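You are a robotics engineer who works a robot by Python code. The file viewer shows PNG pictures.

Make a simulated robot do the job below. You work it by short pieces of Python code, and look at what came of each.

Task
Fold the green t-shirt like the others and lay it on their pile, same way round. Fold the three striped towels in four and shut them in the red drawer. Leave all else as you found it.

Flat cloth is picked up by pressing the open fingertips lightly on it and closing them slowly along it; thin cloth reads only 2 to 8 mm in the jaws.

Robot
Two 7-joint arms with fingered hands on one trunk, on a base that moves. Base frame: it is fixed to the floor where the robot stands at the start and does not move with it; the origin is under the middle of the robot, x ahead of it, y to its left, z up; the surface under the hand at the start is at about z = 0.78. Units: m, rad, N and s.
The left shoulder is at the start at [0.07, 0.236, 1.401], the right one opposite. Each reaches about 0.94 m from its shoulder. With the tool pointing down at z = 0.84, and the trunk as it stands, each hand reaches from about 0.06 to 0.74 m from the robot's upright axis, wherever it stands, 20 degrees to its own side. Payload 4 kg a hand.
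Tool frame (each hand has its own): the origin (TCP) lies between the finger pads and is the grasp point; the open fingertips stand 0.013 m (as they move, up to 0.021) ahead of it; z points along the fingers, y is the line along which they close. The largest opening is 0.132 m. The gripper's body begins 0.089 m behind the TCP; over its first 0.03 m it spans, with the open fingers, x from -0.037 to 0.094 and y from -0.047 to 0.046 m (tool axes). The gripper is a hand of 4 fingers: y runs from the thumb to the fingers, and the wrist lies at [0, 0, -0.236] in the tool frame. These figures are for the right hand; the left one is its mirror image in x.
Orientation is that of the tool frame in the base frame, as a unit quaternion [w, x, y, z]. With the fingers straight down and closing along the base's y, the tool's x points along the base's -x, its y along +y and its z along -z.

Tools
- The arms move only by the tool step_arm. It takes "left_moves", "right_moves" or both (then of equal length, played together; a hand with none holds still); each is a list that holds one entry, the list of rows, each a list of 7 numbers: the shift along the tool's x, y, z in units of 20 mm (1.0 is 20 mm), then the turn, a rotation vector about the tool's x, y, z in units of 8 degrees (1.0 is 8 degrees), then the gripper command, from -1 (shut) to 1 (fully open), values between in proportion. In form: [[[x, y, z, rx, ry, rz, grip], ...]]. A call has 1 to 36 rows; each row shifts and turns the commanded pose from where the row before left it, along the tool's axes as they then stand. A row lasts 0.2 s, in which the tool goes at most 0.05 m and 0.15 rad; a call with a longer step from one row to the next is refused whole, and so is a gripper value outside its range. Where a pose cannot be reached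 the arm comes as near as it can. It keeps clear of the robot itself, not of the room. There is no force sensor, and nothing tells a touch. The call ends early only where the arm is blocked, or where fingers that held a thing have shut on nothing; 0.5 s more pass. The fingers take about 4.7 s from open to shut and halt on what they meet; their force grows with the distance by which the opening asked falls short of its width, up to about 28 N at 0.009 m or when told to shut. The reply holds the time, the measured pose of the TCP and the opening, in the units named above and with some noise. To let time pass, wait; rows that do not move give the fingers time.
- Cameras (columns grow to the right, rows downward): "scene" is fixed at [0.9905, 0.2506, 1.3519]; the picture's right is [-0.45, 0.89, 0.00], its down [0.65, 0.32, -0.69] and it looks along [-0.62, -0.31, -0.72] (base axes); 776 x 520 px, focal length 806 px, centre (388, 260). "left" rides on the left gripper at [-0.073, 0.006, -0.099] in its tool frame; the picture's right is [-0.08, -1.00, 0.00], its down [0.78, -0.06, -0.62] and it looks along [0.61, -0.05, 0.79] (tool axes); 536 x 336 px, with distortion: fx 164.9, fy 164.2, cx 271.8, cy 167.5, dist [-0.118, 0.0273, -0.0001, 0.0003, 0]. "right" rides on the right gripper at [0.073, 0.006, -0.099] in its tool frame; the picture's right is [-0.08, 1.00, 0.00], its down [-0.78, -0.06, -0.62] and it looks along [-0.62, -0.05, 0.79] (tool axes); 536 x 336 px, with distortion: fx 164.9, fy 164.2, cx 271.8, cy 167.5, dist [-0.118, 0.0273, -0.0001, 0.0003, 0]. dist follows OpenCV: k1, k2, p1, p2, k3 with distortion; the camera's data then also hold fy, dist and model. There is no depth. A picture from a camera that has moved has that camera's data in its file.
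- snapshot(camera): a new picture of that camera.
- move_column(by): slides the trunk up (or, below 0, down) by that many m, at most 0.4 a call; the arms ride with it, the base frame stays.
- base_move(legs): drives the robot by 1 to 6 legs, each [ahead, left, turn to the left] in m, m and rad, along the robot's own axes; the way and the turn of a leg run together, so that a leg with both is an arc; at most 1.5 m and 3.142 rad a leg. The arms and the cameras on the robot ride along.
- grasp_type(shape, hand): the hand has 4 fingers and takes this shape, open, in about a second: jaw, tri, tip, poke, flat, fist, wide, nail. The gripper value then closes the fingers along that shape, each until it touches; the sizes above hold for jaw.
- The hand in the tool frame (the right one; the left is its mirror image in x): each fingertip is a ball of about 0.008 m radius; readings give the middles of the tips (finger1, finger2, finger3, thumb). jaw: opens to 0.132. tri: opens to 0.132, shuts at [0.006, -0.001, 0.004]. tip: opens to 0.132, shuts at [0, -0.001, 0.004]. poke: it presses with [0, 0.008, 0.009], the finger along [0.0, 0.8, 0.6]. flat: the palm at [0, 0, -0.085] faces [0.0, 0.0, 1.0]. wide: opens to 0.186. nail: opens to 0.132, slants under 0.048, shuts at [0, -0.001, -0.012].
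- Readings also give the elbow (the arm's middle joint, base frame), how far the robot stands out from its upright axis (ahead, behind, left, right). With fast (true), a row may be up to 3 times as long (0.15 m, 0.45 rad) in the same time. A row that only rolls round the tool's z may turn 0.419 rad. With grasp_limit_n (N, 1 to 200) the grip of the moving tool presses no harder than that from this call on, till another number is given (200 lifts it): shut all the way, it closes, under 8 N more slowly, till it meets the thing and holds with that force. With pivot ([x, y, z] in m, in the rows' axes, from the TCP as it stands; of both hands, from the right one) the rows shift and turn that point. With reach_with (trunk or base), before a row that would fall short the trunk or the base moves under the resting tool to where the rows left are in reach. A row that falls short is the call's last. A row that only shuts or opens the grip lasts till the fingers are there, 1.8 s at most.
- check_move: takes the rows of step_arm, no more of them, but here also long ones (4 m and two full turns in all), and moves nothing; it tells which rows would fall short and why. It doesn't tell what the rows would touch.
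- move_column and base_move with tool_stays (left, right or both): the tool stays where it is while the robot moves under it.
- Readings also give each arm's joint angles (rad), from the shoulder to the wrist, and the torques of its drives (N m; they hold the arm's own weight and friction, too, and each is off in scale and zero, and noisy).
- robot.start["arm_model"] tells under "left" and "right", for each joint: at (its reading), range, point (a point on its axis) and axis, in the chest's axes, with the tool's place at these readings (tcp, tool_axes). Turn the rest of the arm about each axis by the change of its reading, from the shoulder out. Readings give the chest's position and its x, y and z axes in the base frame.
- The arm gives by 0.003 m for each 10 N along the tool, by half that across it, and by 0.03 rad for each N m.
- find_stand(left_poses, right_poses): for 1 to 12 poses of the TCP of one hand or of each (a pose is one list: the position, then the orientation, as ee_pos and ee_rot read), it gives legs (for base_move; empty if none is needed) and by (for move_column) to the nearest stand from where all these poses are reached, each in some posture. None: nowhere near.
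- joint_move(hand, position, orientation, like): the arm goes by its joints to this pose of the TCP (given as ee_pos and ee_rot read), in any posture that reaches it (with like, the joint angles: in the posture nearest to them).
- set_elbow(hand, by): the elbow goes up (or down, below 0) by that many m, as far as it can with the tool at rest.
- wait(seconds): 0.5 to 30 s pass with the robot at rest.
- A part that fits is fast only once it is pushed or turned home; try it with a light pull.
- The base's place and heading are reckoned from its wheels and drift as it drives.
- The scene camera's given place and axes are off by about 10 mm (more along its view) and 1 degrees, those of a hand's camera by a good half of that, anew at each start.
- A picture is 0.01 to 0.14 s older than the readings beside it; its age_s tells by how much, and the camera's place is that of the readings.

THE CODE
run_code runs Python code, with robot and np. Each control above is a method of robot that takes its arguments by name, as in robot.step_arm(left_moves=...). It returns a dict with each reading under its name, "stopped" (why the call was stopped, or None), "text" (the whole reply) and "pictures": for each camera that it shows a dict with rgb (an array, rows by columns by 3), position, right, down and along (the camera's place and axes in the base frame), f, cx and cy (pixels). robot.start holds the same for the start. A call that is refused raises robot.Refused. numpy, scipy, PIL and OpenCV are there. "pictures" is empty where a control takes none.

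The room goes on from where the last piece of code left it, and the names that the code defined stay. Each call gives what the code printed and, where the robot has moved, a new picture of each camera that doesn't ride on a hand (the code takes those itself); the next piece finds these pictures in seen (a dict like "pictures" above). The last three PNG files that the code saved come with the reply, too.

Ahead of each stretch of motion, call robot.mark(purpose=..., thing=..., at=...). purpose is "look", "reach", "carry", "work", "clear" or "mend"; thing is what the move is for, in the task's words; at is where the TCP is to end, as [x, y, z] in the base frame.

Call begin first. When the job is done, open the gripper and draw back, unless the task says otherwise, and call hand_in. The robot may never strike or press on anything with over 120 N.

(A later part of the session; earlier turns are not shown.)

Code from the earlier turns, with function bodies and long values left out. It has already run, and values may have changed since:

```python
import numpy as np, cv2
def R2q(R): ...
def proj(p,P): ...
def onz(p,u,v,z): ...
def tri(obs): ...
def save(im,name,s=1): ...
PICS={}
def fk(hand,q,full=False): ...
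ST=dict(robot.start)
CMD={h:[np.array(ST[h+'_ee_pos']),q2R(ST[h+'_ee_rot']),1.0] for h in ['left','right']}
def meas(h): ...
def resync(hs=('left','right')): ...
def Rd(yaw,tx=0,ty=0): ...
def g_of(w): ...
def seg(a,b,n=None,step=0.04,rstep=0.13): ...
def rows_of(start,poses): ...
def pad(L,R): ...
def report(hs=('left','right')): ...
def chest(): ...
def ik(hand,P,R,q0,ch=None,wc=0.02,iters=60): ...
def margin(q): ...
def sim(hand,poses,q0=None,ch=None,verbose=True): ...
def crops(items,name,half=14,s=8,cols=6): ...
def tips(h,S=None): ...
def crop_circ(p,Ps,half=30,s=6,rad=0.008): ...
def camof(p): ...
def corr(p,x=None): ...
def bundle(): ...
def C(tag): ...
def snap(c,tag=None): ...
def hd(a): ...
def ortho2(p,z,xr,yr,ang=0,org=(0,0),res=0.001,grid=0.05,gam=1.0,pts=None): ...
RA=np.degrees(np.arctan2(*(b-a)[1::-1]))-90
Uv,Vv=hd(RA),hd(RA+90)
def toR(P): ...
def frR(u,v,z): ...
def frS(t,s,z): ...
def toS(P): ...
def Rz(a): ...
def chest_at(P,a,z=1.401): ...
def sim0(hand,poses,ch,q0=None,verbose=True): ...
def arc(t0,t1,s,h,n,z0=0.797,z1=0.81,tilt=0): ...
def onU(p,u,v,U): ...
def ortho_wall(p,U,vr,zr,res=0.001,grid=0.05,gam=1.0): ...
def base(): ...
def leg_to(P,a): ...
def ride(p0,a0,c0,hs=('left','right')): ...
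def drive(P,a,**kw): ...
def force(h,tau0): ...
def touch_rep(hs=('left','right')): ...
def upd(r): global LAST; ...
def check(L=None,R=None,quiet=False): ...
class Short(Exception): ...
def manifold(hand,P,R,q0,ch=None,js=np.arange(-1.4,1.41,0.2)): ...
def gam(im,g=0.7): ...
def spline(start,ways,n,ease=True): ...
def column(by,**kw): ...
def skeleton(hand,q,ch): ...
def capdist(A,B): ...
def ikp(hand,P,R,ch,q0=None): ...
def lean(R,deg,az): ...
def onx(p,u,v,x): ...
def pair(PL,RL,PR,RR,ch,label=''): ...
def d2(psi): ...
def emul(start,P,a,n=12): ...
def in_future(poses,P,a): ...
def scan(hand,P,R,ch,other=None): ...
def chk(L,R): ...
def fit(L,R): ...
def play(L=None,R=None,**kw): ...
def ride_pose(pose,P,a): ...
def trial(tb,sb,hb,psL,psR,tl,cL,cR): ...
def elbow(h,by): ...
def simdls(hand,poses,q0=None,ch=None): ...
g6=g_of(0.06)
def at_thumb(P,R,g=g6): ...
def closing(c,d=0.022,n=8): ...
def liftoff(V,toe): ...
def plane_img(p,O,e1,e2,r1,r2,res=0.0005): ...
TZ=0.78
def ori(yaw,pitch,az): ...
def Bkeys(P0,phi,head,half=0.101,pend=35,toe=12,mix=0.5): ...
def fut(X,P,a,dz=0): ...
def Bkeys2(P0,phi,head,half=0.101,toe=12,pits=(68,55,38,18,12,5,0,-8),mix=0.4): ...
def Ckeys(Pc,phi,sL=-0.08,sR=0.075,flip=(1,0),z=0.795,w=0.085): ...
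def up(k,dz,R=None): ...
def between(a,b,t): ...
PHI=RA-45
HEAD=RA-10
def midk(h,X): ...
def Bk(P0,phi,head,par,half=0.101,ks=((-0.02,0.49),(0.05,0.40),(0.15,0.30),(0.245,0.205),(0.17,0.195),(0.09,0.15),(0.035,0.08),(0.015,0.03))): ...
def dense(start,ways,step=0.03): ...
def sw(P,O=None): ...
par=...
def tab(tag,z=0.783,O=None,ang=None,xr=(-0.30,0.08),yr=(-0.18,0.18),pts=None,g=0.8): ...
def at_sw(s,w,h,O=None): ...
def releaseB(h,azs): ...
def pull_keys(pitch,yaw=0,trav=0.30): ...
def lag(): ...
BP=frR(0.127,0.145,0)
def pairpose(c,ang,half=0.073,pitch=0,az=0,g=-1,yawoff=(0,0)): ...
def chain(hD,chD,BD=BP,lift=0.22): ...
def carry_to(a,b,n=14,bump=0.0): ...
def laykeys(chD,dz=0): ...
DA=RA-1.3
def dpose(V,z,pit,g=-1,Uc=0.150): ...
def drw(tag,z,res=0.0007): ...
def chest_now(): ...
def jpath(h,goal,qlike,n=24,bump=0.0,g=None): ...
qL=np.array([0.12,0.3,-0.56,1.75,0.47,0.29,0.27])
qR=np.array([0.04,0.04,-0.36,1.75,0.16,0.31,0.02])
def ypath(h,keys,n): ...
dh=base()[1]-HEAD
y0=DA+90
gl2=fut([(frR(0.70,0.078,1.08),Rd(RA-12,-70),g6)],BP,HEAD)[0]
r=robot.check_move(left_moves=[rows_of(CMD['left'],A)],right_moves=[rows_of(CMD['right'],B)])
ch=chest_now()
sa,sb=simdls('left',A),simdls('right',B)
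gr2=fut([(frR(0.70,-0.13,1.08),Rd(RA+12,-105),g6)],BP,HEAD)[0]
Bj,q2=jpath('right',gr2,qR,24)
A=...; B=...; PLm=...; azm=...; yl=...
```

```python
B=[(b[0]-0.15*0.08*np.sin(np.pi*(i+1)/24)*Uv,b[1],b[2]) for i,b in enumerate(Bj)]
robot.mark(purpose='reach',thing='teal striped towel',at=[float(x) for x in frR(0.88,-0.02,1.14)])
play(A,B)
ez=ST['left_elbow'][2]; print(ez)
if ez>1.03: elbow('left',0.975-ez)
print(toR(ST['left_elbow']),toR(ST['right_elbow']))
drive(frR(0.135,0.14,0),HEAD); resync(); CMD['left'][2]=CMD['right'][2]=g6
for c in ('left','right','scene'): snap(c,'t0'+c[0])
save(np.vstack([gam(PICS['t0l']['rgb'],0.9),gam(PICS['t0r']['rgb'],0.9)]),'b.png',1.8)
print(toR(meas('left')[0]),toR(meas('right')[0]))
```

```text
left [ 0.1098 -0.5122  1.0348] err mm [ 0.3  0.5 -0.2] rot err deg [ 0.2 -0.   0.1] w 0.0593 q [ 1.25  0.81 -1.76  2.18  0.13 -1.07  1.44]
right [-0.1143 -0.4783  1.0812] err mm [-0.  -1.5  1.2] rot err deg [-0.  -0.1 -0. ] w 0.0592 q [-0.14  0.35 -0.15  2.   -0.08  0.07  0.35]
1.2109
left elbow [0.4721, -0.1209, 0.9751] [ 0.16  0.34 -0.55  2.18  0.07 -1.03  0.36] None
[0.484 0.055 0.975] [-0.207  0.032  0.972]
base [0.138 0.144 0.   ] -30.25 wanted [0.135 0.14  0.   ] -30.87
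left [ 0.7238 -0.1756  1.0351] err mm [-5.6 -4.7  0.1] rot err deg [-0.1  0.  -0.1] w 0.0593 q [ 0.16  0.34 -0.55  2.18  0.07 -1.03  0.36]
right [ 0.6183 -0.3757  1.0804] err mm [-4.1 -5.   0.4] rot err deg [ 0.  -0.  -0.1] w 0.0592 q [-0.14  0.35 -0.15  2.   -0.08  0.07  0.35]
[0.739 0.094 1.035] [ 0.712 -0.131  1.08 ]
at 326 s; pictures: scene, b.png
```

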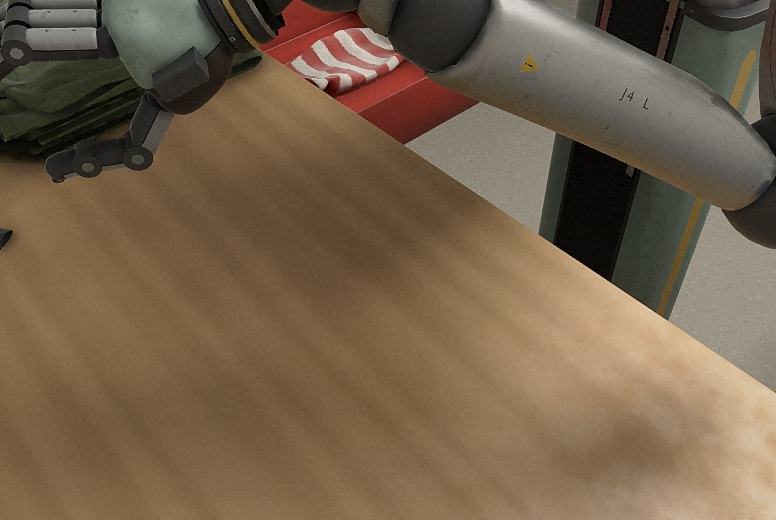

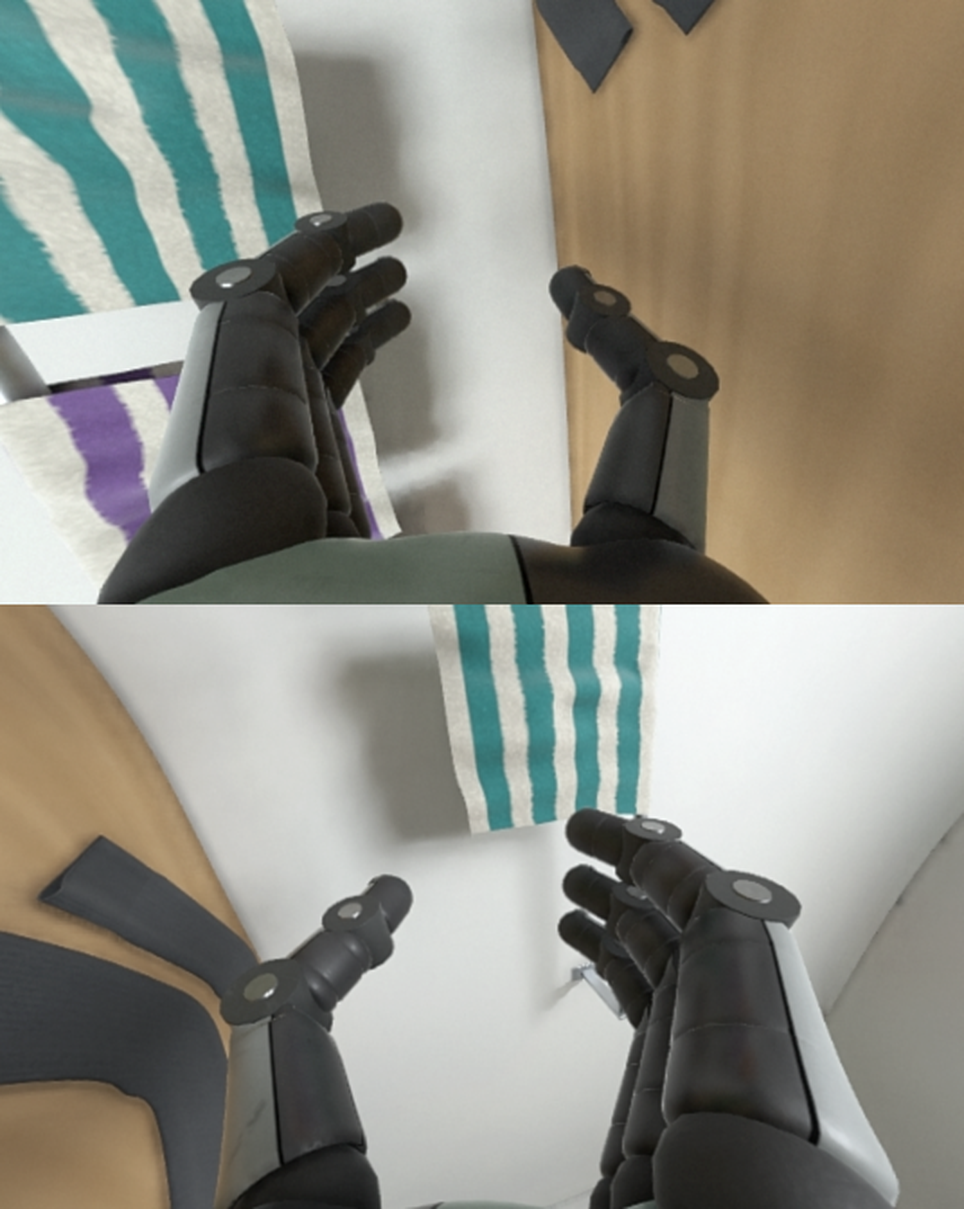

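```python
RLg,RRg=Rd(RA-12,-130),Rd(RA+12,-130)
a=(frR(0.775,0.085,1.085),Rd(RA-12,-127),g6); b=(frR(0.775,-0.122,1.085),Rd(RA+12,-127),g6)
A=spline(CMD['left'],[a],9);B=spline(CMD['right'],[b],9)
fin=[at_thumb(frR(0.92,0.08,1.08),RLg),at_thumb(frR(0.92,0.08,1.125),RLg)],[at_thumb(frR(0.92,-0.125,1.08),RRg),at_thumb(frR(0.92,-0.125,1.125),RRg)]
c=chk(A+fin[0],B+fin[1]); print(c)
if not c:
    play(A,B)
    for c in ('left','right'): snap(c,'t1'+c[0])
    save(np.vstack([gam(PICS['t1l']['rgb'],0.9),gam(PICS['t1r']['rgb'],0.9)]),'b.png',2)
```

```text
[]
left [ 0.7549 -0.1963  1.0843] err mm [ 0.5  0.4 -0.7] rot err deg [ 0.3  0.  -0.1] w 0.0594 q [ 0.18  0.08 -0.74  1.5   0.77  0.52  0.16]
right [ 0.6814 -0.3904  1.0848] err mm [ 0.7 -0.3 -0.2] rot err deg [ 0.1 -0.1  0. ] w 0.0592 q [ 0.13  0.18 -0.22  1.51 -0.02  0.64  0.25]
at 329 s; pictures: scene, b.png
```

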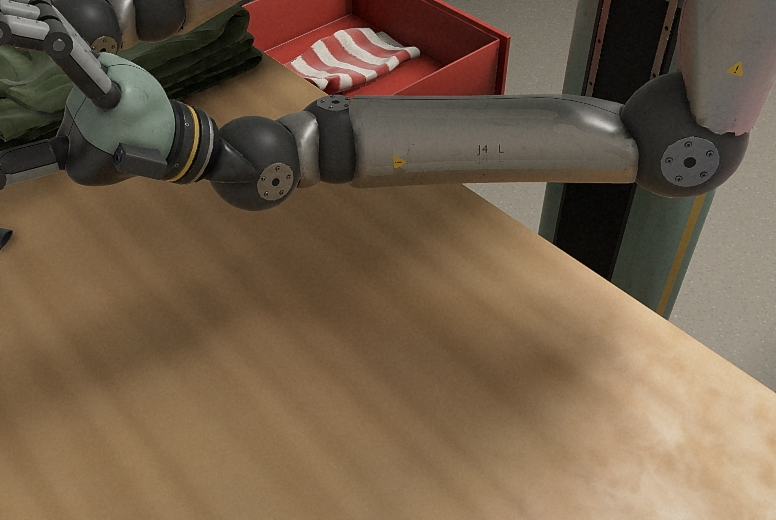

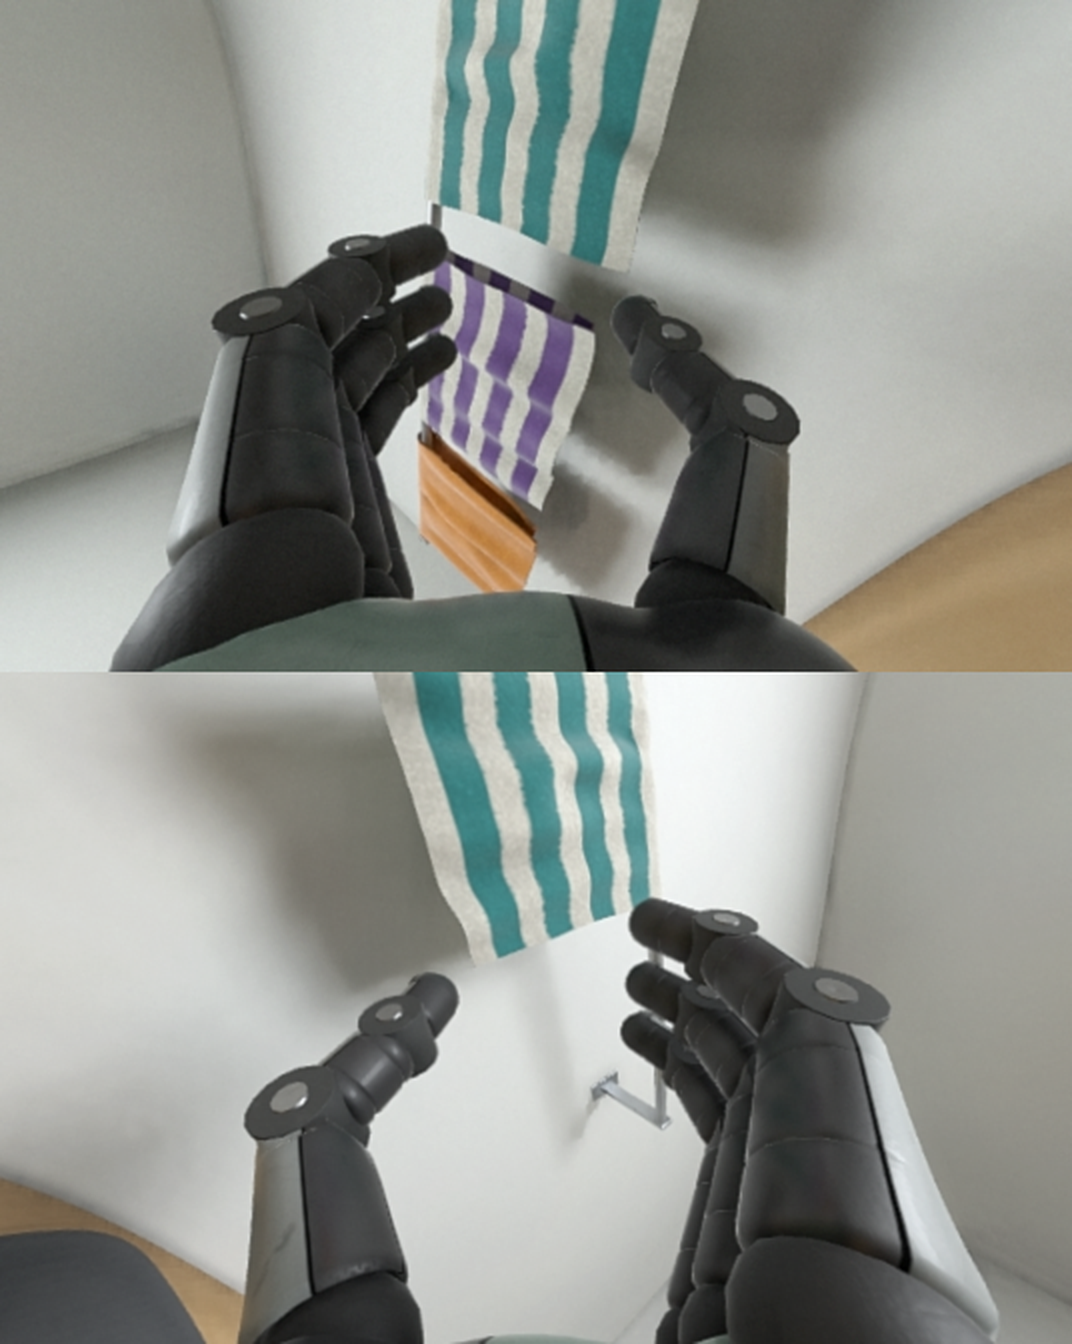

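```python
crops([('t0r',262,128),('t0r',272,126),('t1r',238,147),('t1r',249,144),('t1l',314,136),('t1l',302,133),('t0l',3,180),('t1l',221,102),('t0l',75,174),('t1l',239,109),('t0l',51,176),('t1l',229,105)],'a.png',half=12,s=9,cols=6)
for o in ([('t0r',262,128),('t1r',238,147)],[('t0r',272,126),('t1r',249,144)]):
    X_,e=tri([(C(t),u,v) for t,u,v in o]); print(toR(X_),e)
for U in (0.885,0.895,0.905,0.915): print(U,toR(onU(C('t1l'),314,136,U)),toR(onU(C('t1r'),238,147,U)))
save(np.vstack([np.hstack([ortho_wall(C(t),0.895,(-0.2,0.2),(1.05,1.36),res=0.001) for t in ts]) for ts in (('t0l','t1l'),('t0r','t1r'))]),'b.png',1.5)
```

```text
[ 0.894 -0.143  1.11 ] [array([ 0.1, -0.3]), array([-0.1,  0.4])]
[ 0.892 -0.144  1.127] [array([-0.2,  0.4]), array([ 0.1, -0.5])]
0.885 [0.885 0.084 1.09 ] [ 0.885 -0.14   1.107]
0.895 [0.895 0.087 1.093] [ 0.895 -0.143  1.11 ]
0.905 [0.905 0.089 1.096] [ 0.905 -0.146  1.114]
0.915 [0.915 0.092 1.099] [ 0.915 -0.15   1.117]
at 329 s; pictures: a.png, b.png
```

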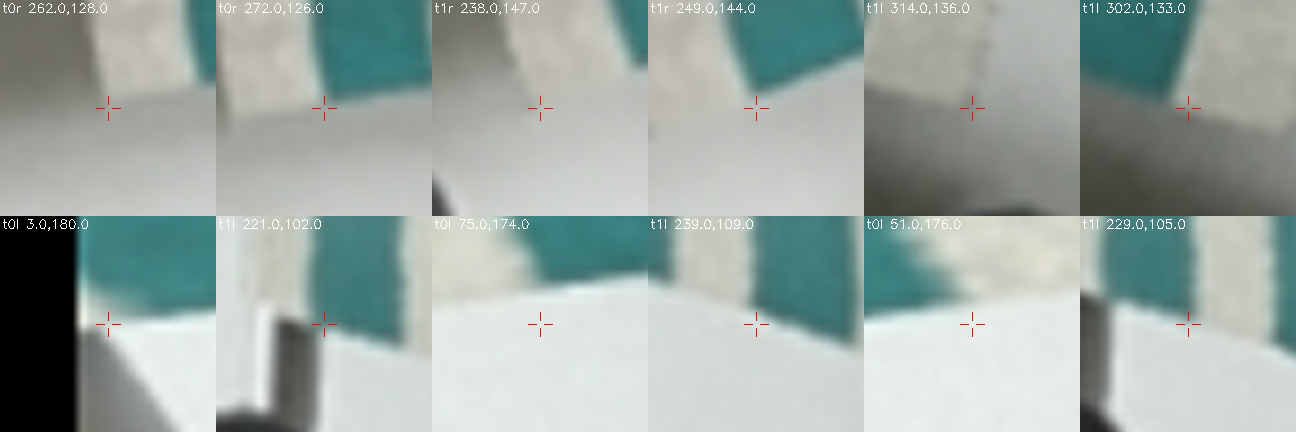

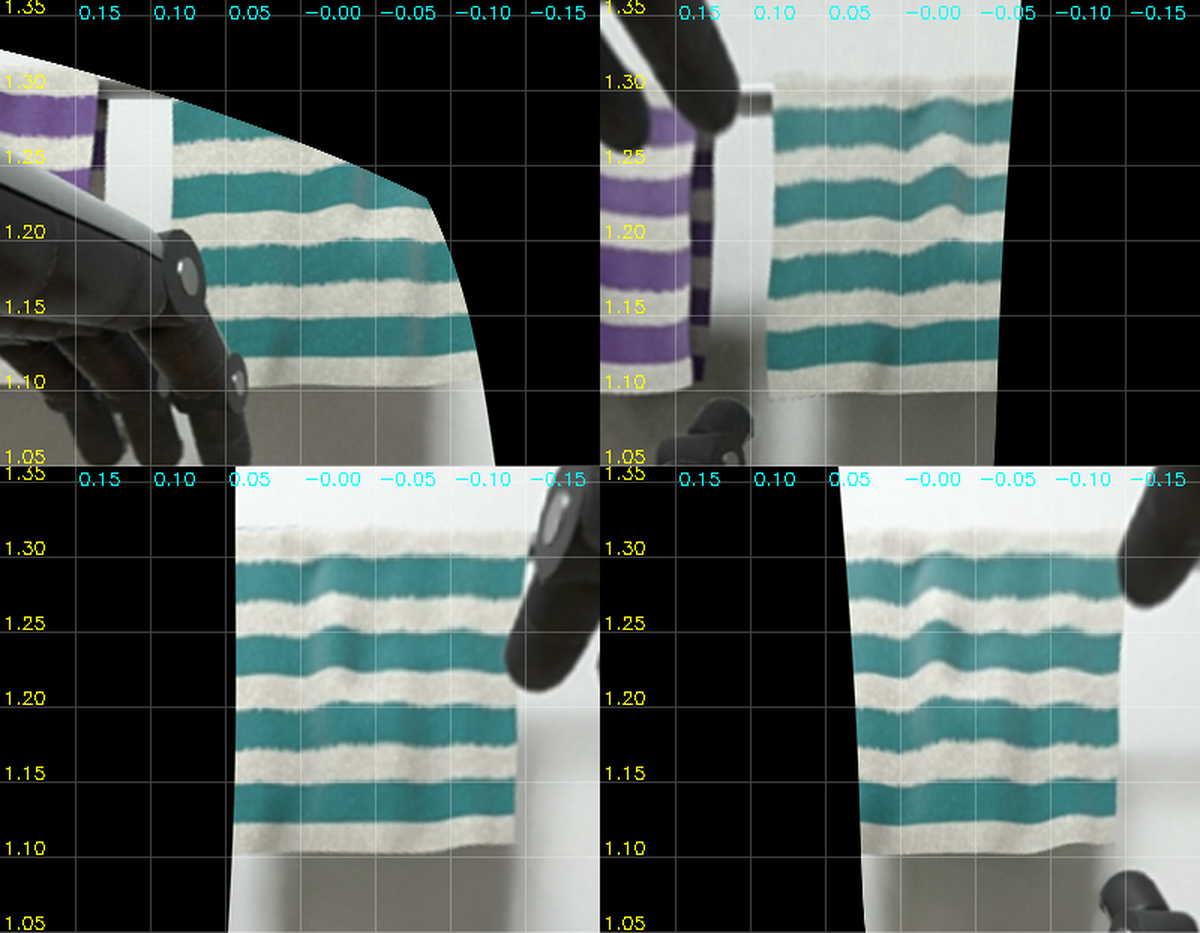

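```python
a=at_thumb(frR(0.915,0.070,1.074),RLg); b=at_thumb(frR(0.900,-0.121,1.080),RRg)
A=spline(CMD['left'],[a],7);B=spline(CMD['right'],[b],7)
play(A,B)
for c in ('left','right'): snap(c,'t2'+c[0])
save(np.vstack([gam(PICS['t2l']['rgb'],0.9),gam(PICS['t2r']['rgb'],0.9)]),'b.png',2)
```

```text
left [ 0.8571 -0.246   1.1017] err mm [ 0.2 -0.2 -0.2] rot err deg [-0.2 -0.2 -0.1] w 0.0594 q [ 0.48 -0.06 -0.6   1.04  0.7   0.66  0.3 ]
right [ 0.7712 -0.43    1.1073] err mm [ 0.4 -0.5 -0.6] rot err deg [ 0.1  0.  -0.1] w 0.0593 q [ 0.45  0.1  -0.24  1.11 -0.03  0.76  0.25]
at 331 s; pictures: scene, b.png
```

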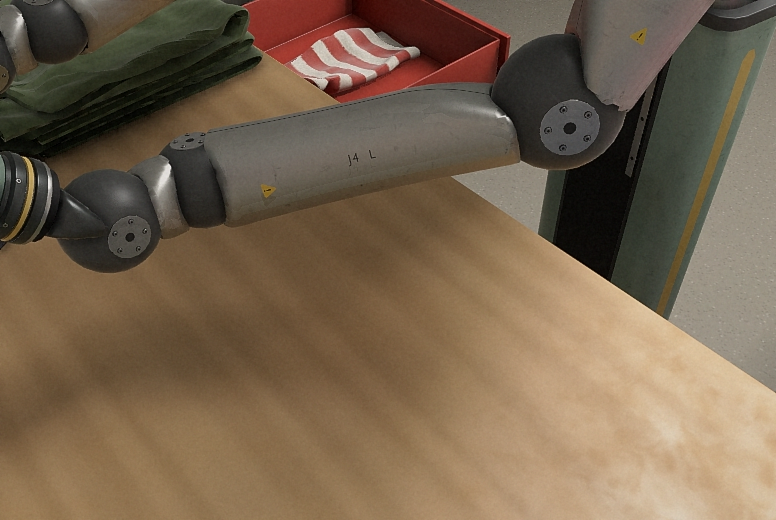

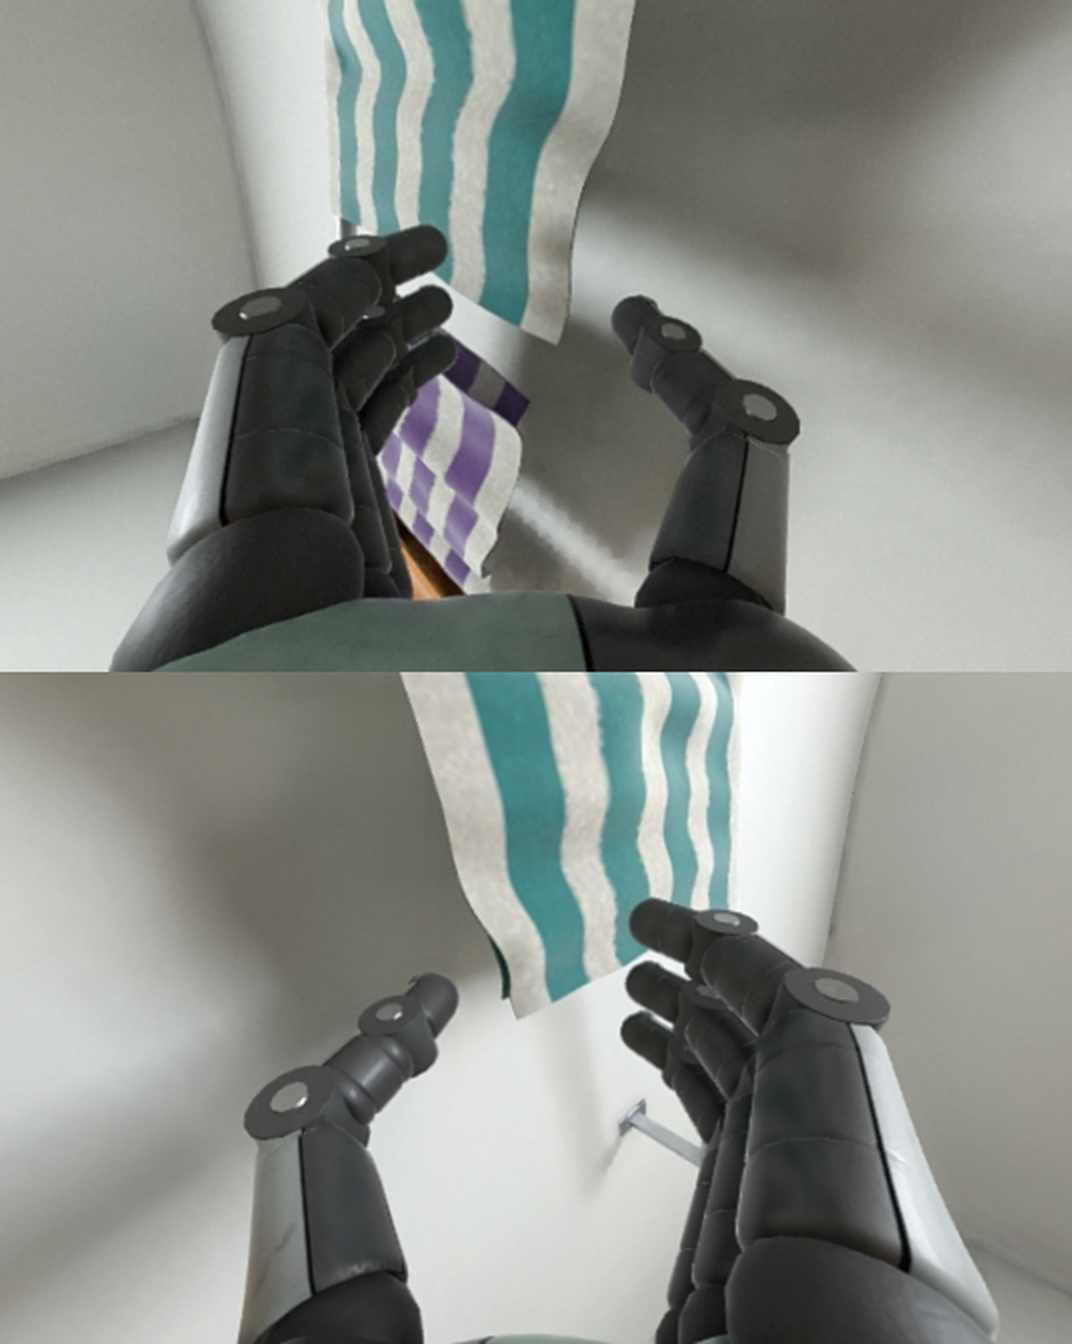

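```python
crops([('t2l',278.5,172),('t2l',260.5,163),('t2l',239.5,151.5),('t2r',258,174),('t2r',276,165),('t2r',251,163)],'a.png',half=12,s=9,cols=6)
for o in ([('t1l',313.5,135.3),('t2l',278.5,172)],[('t1l',300,132),('t2l',260.5,163)],[('t0r',261.5,126.5),('t1r',238,146),('t2r',258,174)],[('t0r',271.7,124.7),('t1r',249,142.5),('t2r',276,165)]):
    X_,e=tri([(C(t),u,v) for t,u,v in o]); print(toR(X_),e)
for U in (0.91,0.92,0.93): print('back corner',toR(onU(C('t2r'),251,163,U)))
for h,t in (('left','t2l'),('right','t2r')):
    print(h,[toR(x) for x in tips(h)], proj(C(t),tips(h))[0].round(1).tolist(), toR(C(t)['position']))
```

```text
[0.901 0.088 1.096] [array([-0.1, -0.2]), array([0.2, 0.3])]
[0.904 0.09  1.117] [array([-0.1, -0.1]), array([0.1, 0.2])]
[ 0.892 -0.141  1.108] [array([-0.1,  0.2]), array([-0.8,  0.5]), array([ 1.4, -1.4])]
[ 0.89  -0.141  1.126] [array([-0.2,  0.6]), array([-0.2, -0.2]), array([ 0.6, -0.9])]
back corner [ 0.91  -0.139  1.112]
back corner [ 0.92  -0.144  1.117]
back corner [ 0.93  -0.149  1.121]
left [array([0.864, 0.057, 1.134]), array([0.869, 0.081, 1.134]), array([0.874, 0.102, 1.134]), array([0.916, 0.069, 1.074])] [[212.4, 124.8], [217.5, 153.8], [220.5, 175.4], [317.1, 160.0]] [0.799 0.022 1.039]
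right [array([ 0.85 , -0.109,  1.139]), array([ 0.854, -0.131,  1.14 ]), array([ 0.858, -0.153,  1.14 ]), array([ 0.901, -0.121,  1.079])] [[321.7, 127.9], [319.5, 156.7], [316.9, 179.1], [215.0, 164.5]] [ 0.784 -0.074  1.053]
at 331 s; pictures: a.png
```

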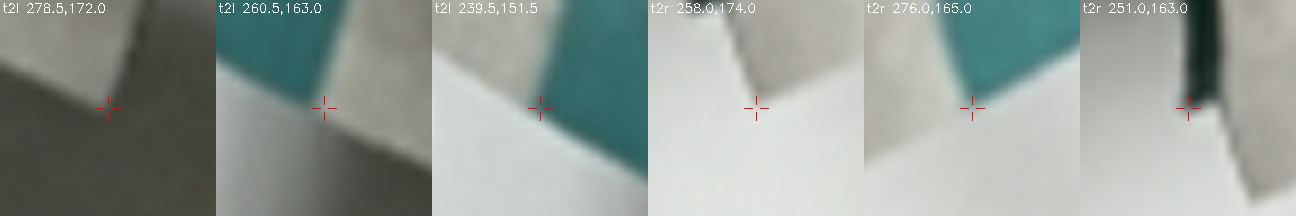

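```python
a0=at_thumb(frR(0.919,0.068,1.085),RLg); b0=at_thumb(frR(0.908,-0.121,1.093),RRg)
a=at_thumb(frR(0.920,0.068,1.112),RLg); b=at_thumb(frR(0.909,-0.121,1.122),RRg)
play([a0]+seg(a0,a,n=3),[b0]+seg(b0,b,n=3))
for c in ('left','right'): snap(c,'t3'+c[0])
save(np.vstack([gam(PICS['t3l']['rgb'][60:260,130:410],0.8),gam(PICS['t3r']['rgb'][60:260,130:410],0.8)]),'b.png',3.2)
```

```text
left [ 0.8609 -0.2498  1.14  ] err mm [ 0.  -0.4  0.1] rot err deg [-0.1 -0.2 -0.1] w 0.0594 q [ 0.49 -0.03 -0.62  1.15  0.68  0.56  0.26]
right [ 0.7795 -0.4329  1.1495] err mm [ 0.3 -0.2 -0.4] rot err deg [ 0.1 -0.  -0.1] w 0.0593 q [ 0.47  0.1  -0.24  1.2  -0.04  0.65  0.26]
at 333 s; pictures: scene, b.png
```

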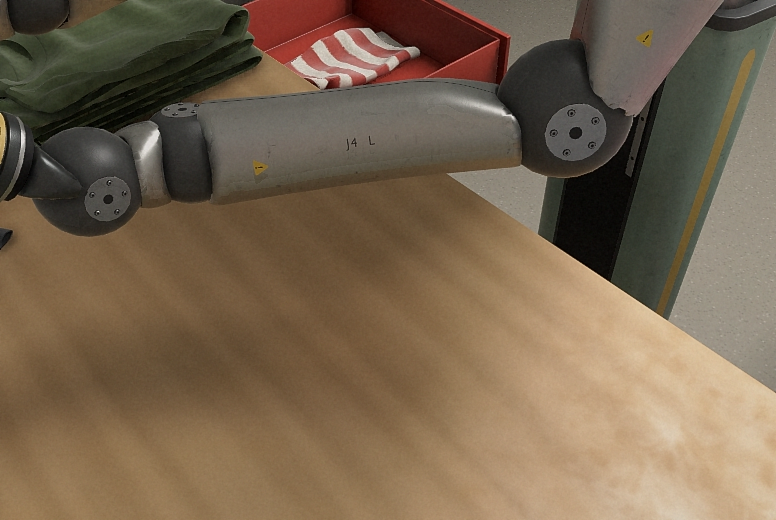

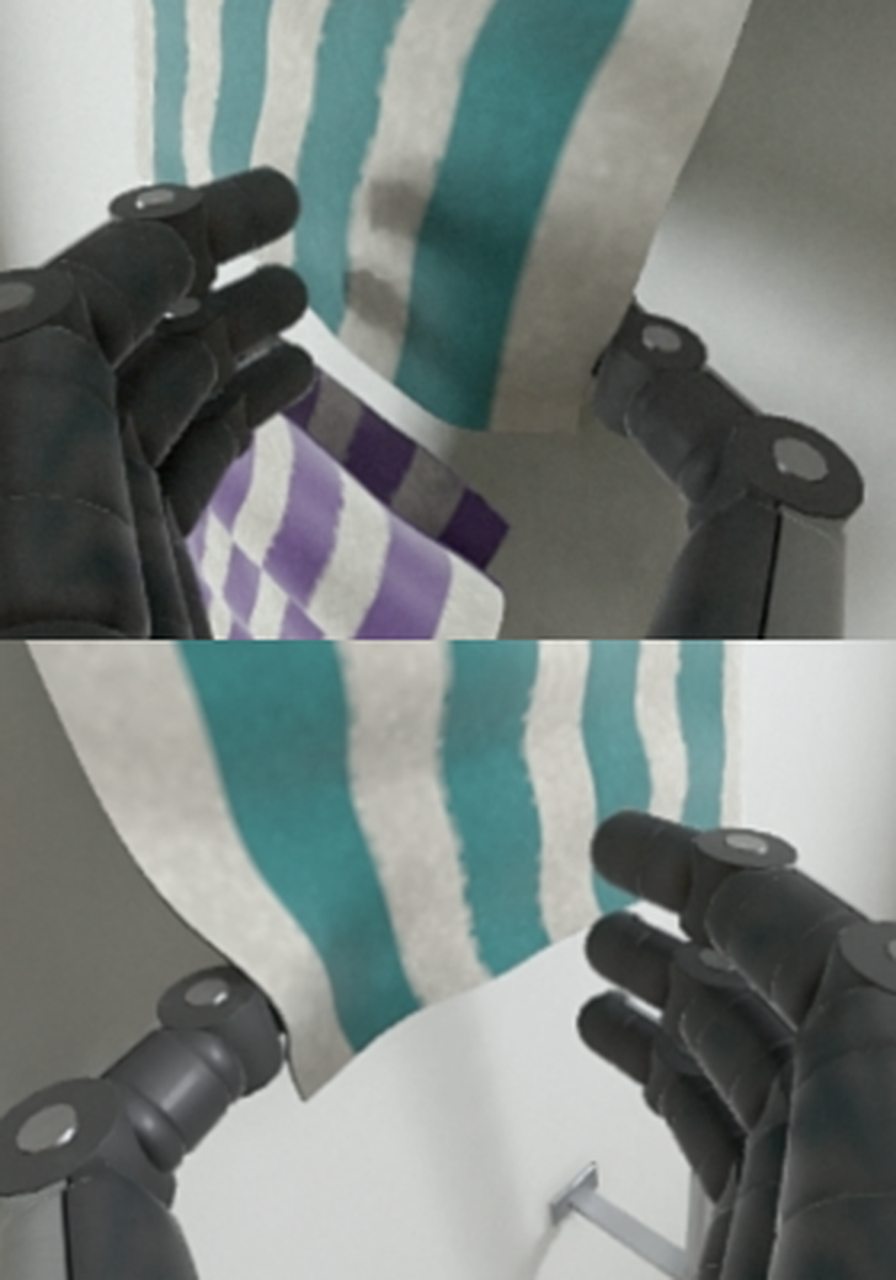

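```python
robot.mark(purpose='carry',thing='teal striped towel',at=[float(x) for x in frR(0.75,-0.025,1.68)])
play(closing(CMD['left']),closing(CMD['right']))
VL,VR=toR(CMD['left'][0])[1],toR(CMD['right'][0])[1]; print(VL,VR)
play(spline(CMD['left'],[(frR(0.82,VL,1.155),Rd(RA-12,-120),-1)],6),spline(CMD['right'],[(frR(0.82,VR,1.16),Rd(RA+12,-120),-1)],6))
for c in ('left','right'): snap(c,'t4'+c[0])
save(np.vstack([gam(PICS['t4l']['rgb'],0.8),gam(PICS['t4r']['rgb'],0.8)]),'b.png',2)
```

```text
left [ 0.8731 -0.2572  1.1225] err mm [ 0.4 -0.1 -0.6] rot err deg [-0.1 -0.2 -0.1] w 0.0 q [ 0.53 -0.07 -0.58  1.01  0.68  0.64  0.29]
right [ 0.7933 -0.4352  1.1332] err mm [ 0.1 -0.3  0.1] rot err deg [ 0.1  0.  -0.1] w 0.0 q [ 0.52  0.08 -0.24  1.08 -0.04  0.72  0.25]
0.071 -0.124
left [ 0.791  -0.2263  1.1547] err mm [-0.5 -0.5 -0.3] rot err deg [-0.   0.  -0.3] w 0.0 q [ 0.31  0.09 -0.74  1.64  0.71  0.17  0.06]
right [ 0.7231 -0.4061  1.1596] err mm [ 1.1  1.9 -0.4] rot err deg [ 0.1 -0.1  0.4] w 0.0 q [ 0.24  0.2  -0.21  1.65 -0.07  0.28  0.3 ]
at 338 s; pictures: scene, b.png
```

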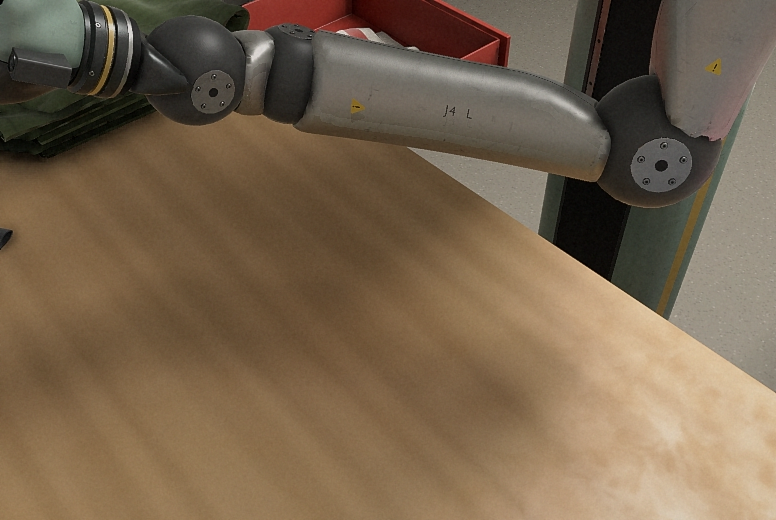

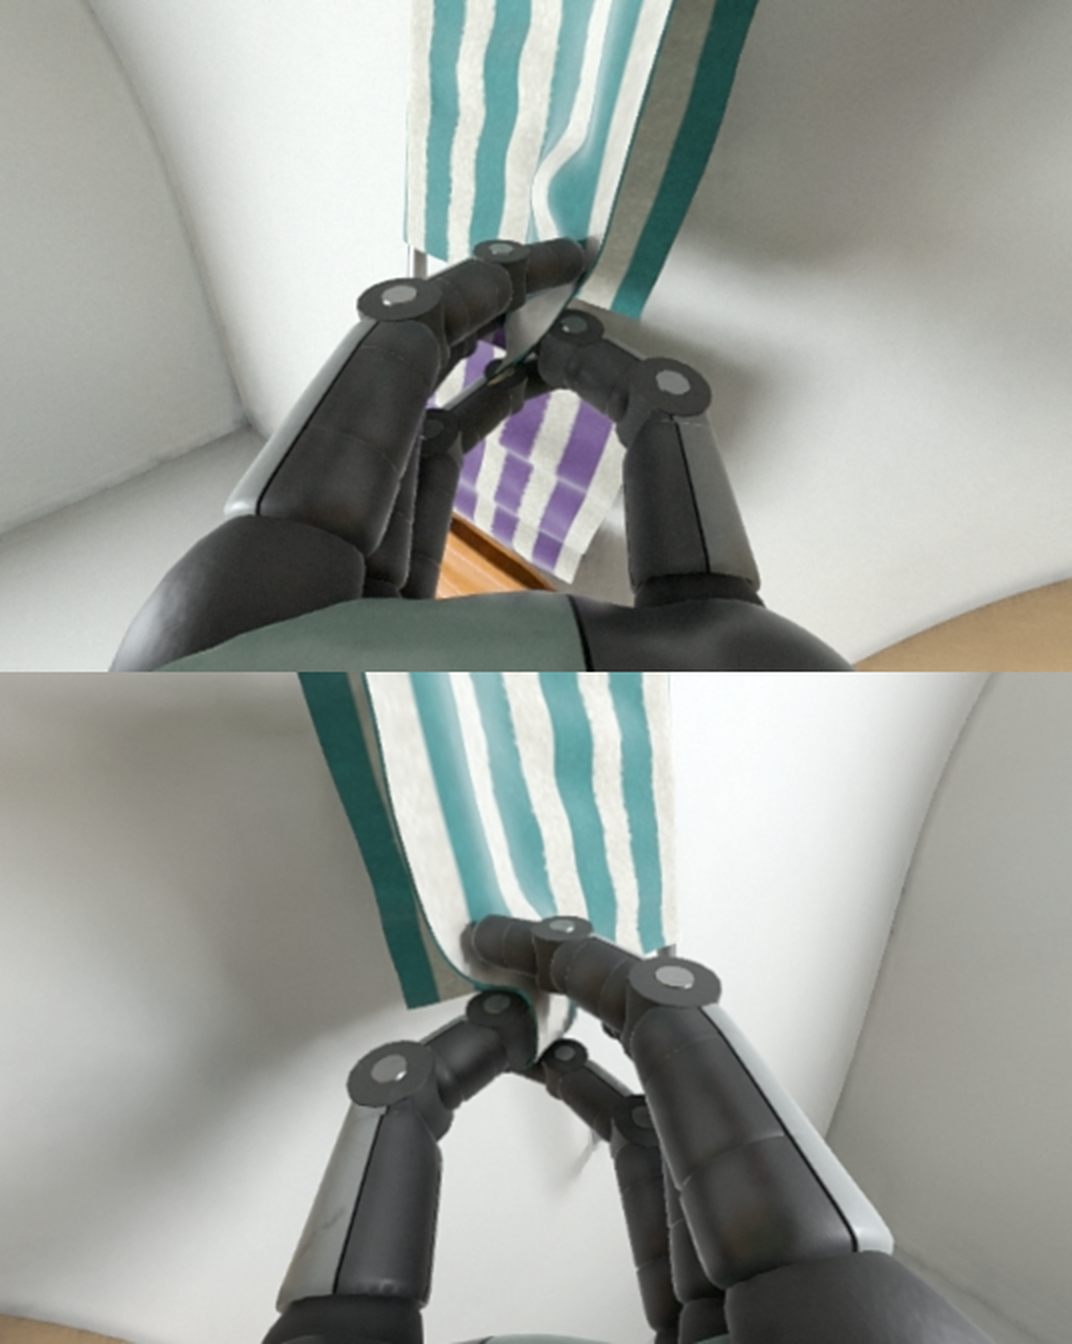

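```python
def liftoff(V,toe):
    return [(frR(0.785,V,1.26),Rd(RA+toe,-108),-1),(frR(0.77,V,1.40),Rd(RA+toe,-103),-1),(frR(0.74,V,1.555),Rd(RA+toe,-105),-1)]
A=spline(CMD['left'],liftoff(VL,-12),16); B=spline(CMD['right'],liftoff(VR,12),16)
c=chk(A,B); print(c,np.round(simdls('left',A)[-1],2),np.round(simdls('right',B)[-1],2))
if not c:
    play(A,B); column(1.451-ST['chest position'][2]); report()
    for c in ('left','right'): snap(c,'t5'+c[0])
    ims=[]
    O=(meas('left')[0]+meas('right')[0])/2+0.014*Uv
    for ang in (-10,0,10,20):
        e1=np.sin(np.radians(ang))*Uv-np.cos(np.radians(ang))*np.array([0,0,1.])
        a=plane_img(C('t5l'),O,e1,-Vv,(-0.03,0.27),(-0.15,0.15),0.001); b=plane_img(C('t5r'),O,e1,-Vv,(-0.03,0.27),(-0.15,0.15),0.001)
        im=np.hstack([a[:,:150],b[:,150:]]); cv2.putText(im,str(ang),(5,15),0,0.5,(255,0,0),1); ims.append(im)
    save(np.hstack(ims),'a.png',1.3); save(np.hstack([PICS['t5l']['rgb'],PICS['t5r']['rgb']]),'b.png',1.3)
```

```text
[] [ 1.13 -0.4  -0.56  1.98  1.42 -0.97 -1.14] [ 1.13  0.41 -0.08  2.05 -1.01 -0.85  1.37]
left [ 0.7162 -0.1994  1.5526] err mm [-0.5 -2.1 -2.4] rot err deg [ 0.1 -0.  -0.3] w 0.0 q [ 1.16 -0.38 -0.58  2.    1.48 -0.98 -1.17]
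right [ 0.6468 -0.3792  1.5552] err mm [-0.4  0.3  0.2] rot err deg [ 0.1 -0.3  0.3] w 0.0 q [ 1.15  0.4  -0.07  2.06 -1.04 -0.85  1.4 ]
chest [0.18, 0.0777, 1.4506]
left [ 0.7164 -0.1998  1.7027] err mm [-0.3 -2.5 -2.7] rot err deg [ 0.1  0.1 -0.3] w 0.0 q [ 1.16 -0.38 -0.58  2.    1.48 -0.98 -1.18]
right [ 0.648  -0.3798  1.7056] err mm [ 0.8 -0.3  0.2] rot err deg [ 0.  -0.2  0.3] w 0.0 q [ 1.15  0.41 -0.08  2.06 -1.03 -0.85  1.4 ]
at 345 s; pictures: scene, a.png, b.png
```

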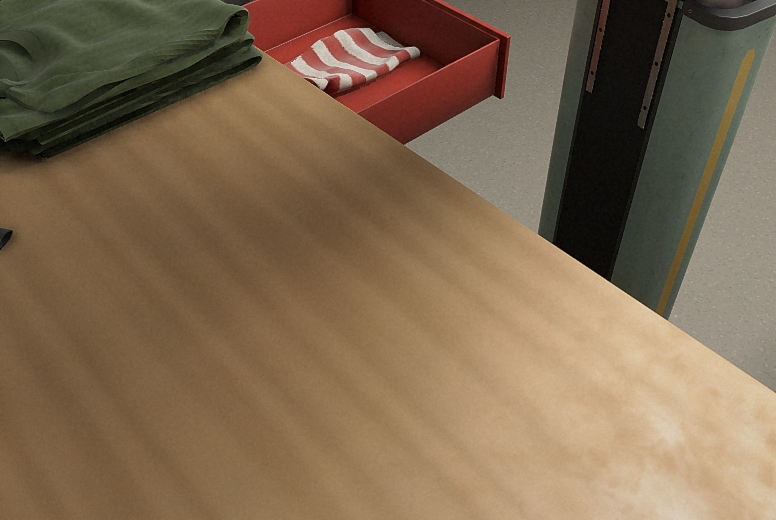

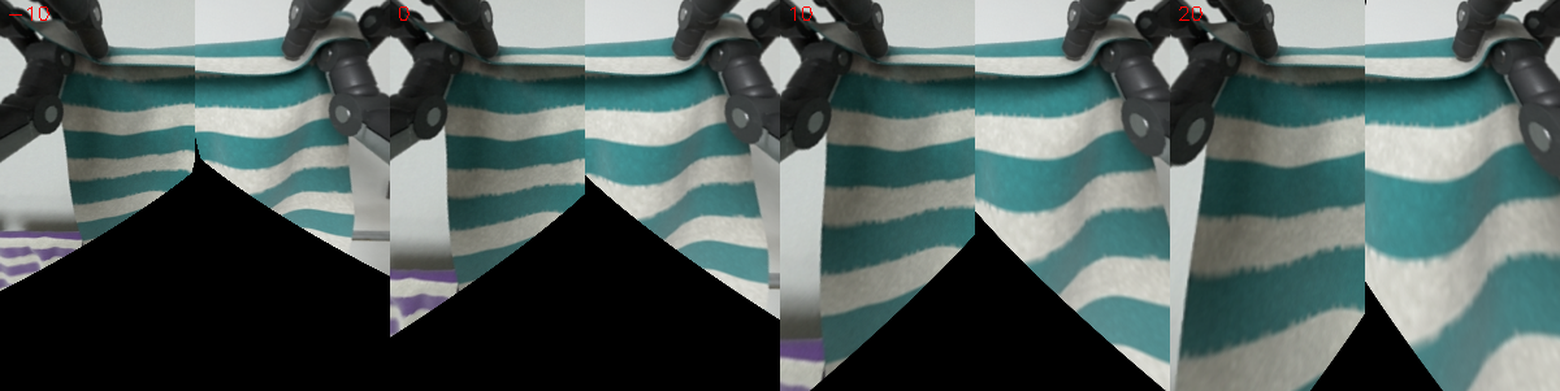

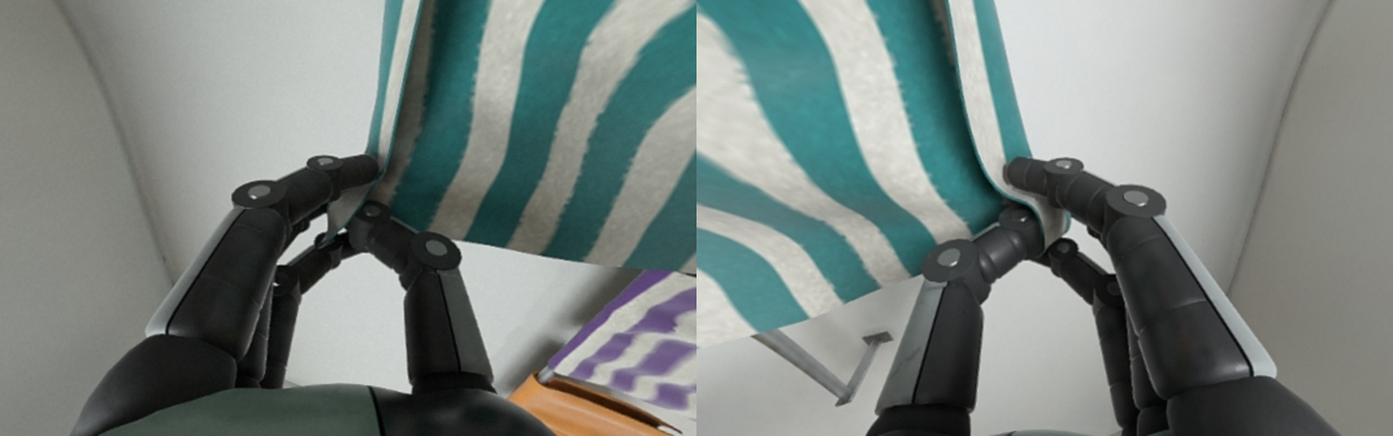

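```python
resync(); CMD['left'][2]=CMD['right'][2]=-1
half=np.linalg.norm((CMD['left'][0]-CMD['right'][0])[:2])/2; print(half)
PC=frR(0.64,0.112,TZ); P0=PC+0.115*hd(PHI)
ks=((-0.02,0.49),(0.0,0.415),(0.115,0.30),(0.228,0.19),(0.16,0.165),(0.105,0.122),(0.068,0.073),(0.052,0.032))
L,R=Bk(P0,PHI,HEAD,par,ks=ks,half=half)
def pre2(h,X):
    out=[]
    for t,e in ((0.35,0.02),(0.7,0.03)):
        out.append(t)
    return out
def pair_descent(L0,R0,n=16):
    Lx,Rx=carry_to(L0,R0,n=n); c0=(CMD['left'][0]+CMD['right'][0])/2; c1=(L0[0]+R0[0])/2
    for i in range(n):
        t=(i+1)/n; t=0.5*t+0.5*(0.5-0.5*np.cos(np.pi*t)); z=c0[2]+(c1[2]-c0[2])*t; e=0.02*np.sin(np.pi*t)*hd(HEAD)
        for X in (Lx,Rx):
            p=X[i][0]+e; p[2]=z; X[i]=(p,X[i][1],-1)
    return Lx,Rx
L1,R1=pair_descent(L[0],R[0],15)
L2=spline(L[0],L[1:4],15);R2=spline(R[0],R[1:4],15)
c=chk(L1+L2+L[4:],R1+R2+R[4:]); print(c)
print(np.round(np.hstack([simdls('left',L1+L2+L[4:]),simdls('right',R1+R2+R[4:])])[::3],2))
```

```text
0.09627896966627761
[('left ', "row 8 (row 8: the arm would meet the robot's body; short by 0.028 m and 0.052 rad; another")]
[[ 1.11 -0.35 -0.58  2.01  1.43 -1.01 -1.11  1.09  0.42 -0.08  2.09 -1.01 -0.87  1.39]
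 [ 0.92 -0.25 -0.57  2.1   1.23 -1.13 -0.97  0.97  0.42 -0.12  2.21 -1.07 -1.03  1.51]
 [ 0.56 -0.35 -0.32  2.17  0.53 -1.18 -0.69  0.82  0.4  -0.21  2.33 -1.17 -1.25  1.67]
 [ 0.38 -0.4   0.02  2.14 -0.39 -1.19 -0.17  0.66  0.35 -0.35  2.39 -1.25 -1.52  1.82]
 [ 0.35 -0.4   0.21  2.05 -0.87 -1.16  0.1   0.55  0.34 -0.53  2.37 -1.25 -1.73  1.96]
 [ 0.33 -0.39  0.25  1.99 -0.96 -1.15  0.11  0.5   0.34 -0.61  2.33 -1.26 -1.78  2.06]
 [ 0.27 -0.37  0.26  1.97 -0.99 -1.23  0.11  0.42  0.36 -0.63  2.3  -1.25 -1.69  2.11]
 [ 0.59 -0.4   1.05  2.14 -1.38 -1.67 -0.3   0.26  0.28 -0.66  2.27 -1.19 -1.69  2.07]
 [ 0.08 -0.4   0.49  2.13 -0.46 -1.6  -0.8   0.14  0.21 -0.74  2.19 -1.15 -1.7   2.1 ]
 [-0.09 -0.4   0.29  2.1   0.03 -1.59 -1.11  0.09  0.16 -0.81  2.07 -1.12 -1.69  2.13]
 [ 0.02 -0.14 -0.02  1.81  0.1  -1.6  -0.8   0.03  0.04 -0.54  1.88 -1.12 -1.61  1.91]
 [ 0.43 -0.15 -0.16  0.91  0.13 -1.22 -0.64  0.38  0.03 -0.47  1.09 -0.92 -1.32  1.7 ]]
at 348 s; pictures: scene
```

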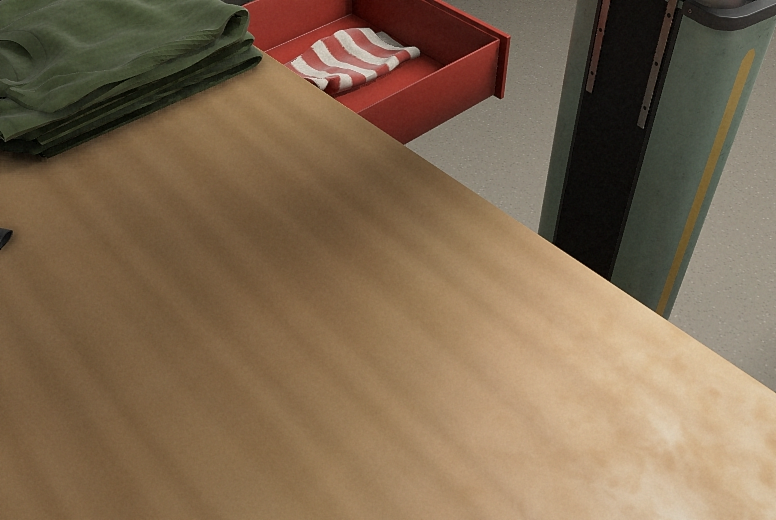

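```python
def pair_descent(L0,R0,n=16,bv=0.05,toe=8):
    Lx,Rx=carry_to(L0,R0,n=n); c0=(CMD['left'][0]+CMD['right'][0])/2; c1=(L0[0]+R0[0])/2
    for i in range(n):
        t=(i+1)/n; t=0.5*t+0.5*(0.5-0.5*np.cos(np.pi*t)); z=c0[2]+(c1[2]-c0[2])*t; s=np.sin(np.pi*t); e=0.02*s*hd(HEAD)+bv*s*Vv
        for X,k in ((Lx,-toe),(Rx,0)):
            p=X[i][0]+e; p[2]=z; X[i]=(p,Rz(k*s)@X[i][1],-1)
    return Lx,Rx
ok=None
for bv,toe in ((0.04,0),(0.04,6),(0.07,6),(0.0,10)):
    L1,R1=pair_descent(L[0],R[0],15,bv,toe); c=chk(L1+L2+L[4:],R1+R2+R[4:]); print(bv,toe,c)
    if not c and ok is None: ok=(L1,R1)
if ok:
    robot.mark(purpose='work',thing='teal striped towel',at=[float(x) for x in (L[-1][0]+R[-1][0])/2])
    play(ok[0]+L2,ok[1]+R2)
    for c in ('left','right','scene'): snap(c,'t6'+c[0])
    save(np.hstack([tab('t6s'),tab('t6l'),tab('t6r')]),'a.png',1.4); save(np.hstack([PICS['t6l']['rgb'],PICS['t6r']['rgb']]),'b.png',1.4)
    print(sw(meas('left')[0]),sw(meas('right')[0]))
```

```text
0.04 0 [('left ', "row 7 (row 7: the arm would meet the robot's body; short by 0.035 m and 0.052 rad; another")]
0.04 6 [('left ', "row 5 (row 5: the arm would meet the robot's body; short by 0.015 m and 0.035 rad; another")]
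0.07 6 [('left ', "row 5 (row 5: the arm would meet the robot's body; short by 0.029 m and 0.052 rad; another")]
0.0 10 [('left ', "row 5 (row 5: the arm would meet the robot's body; short by 0.021 m and 0.052 rad; another")]
at 348 s; pictures: scene
```

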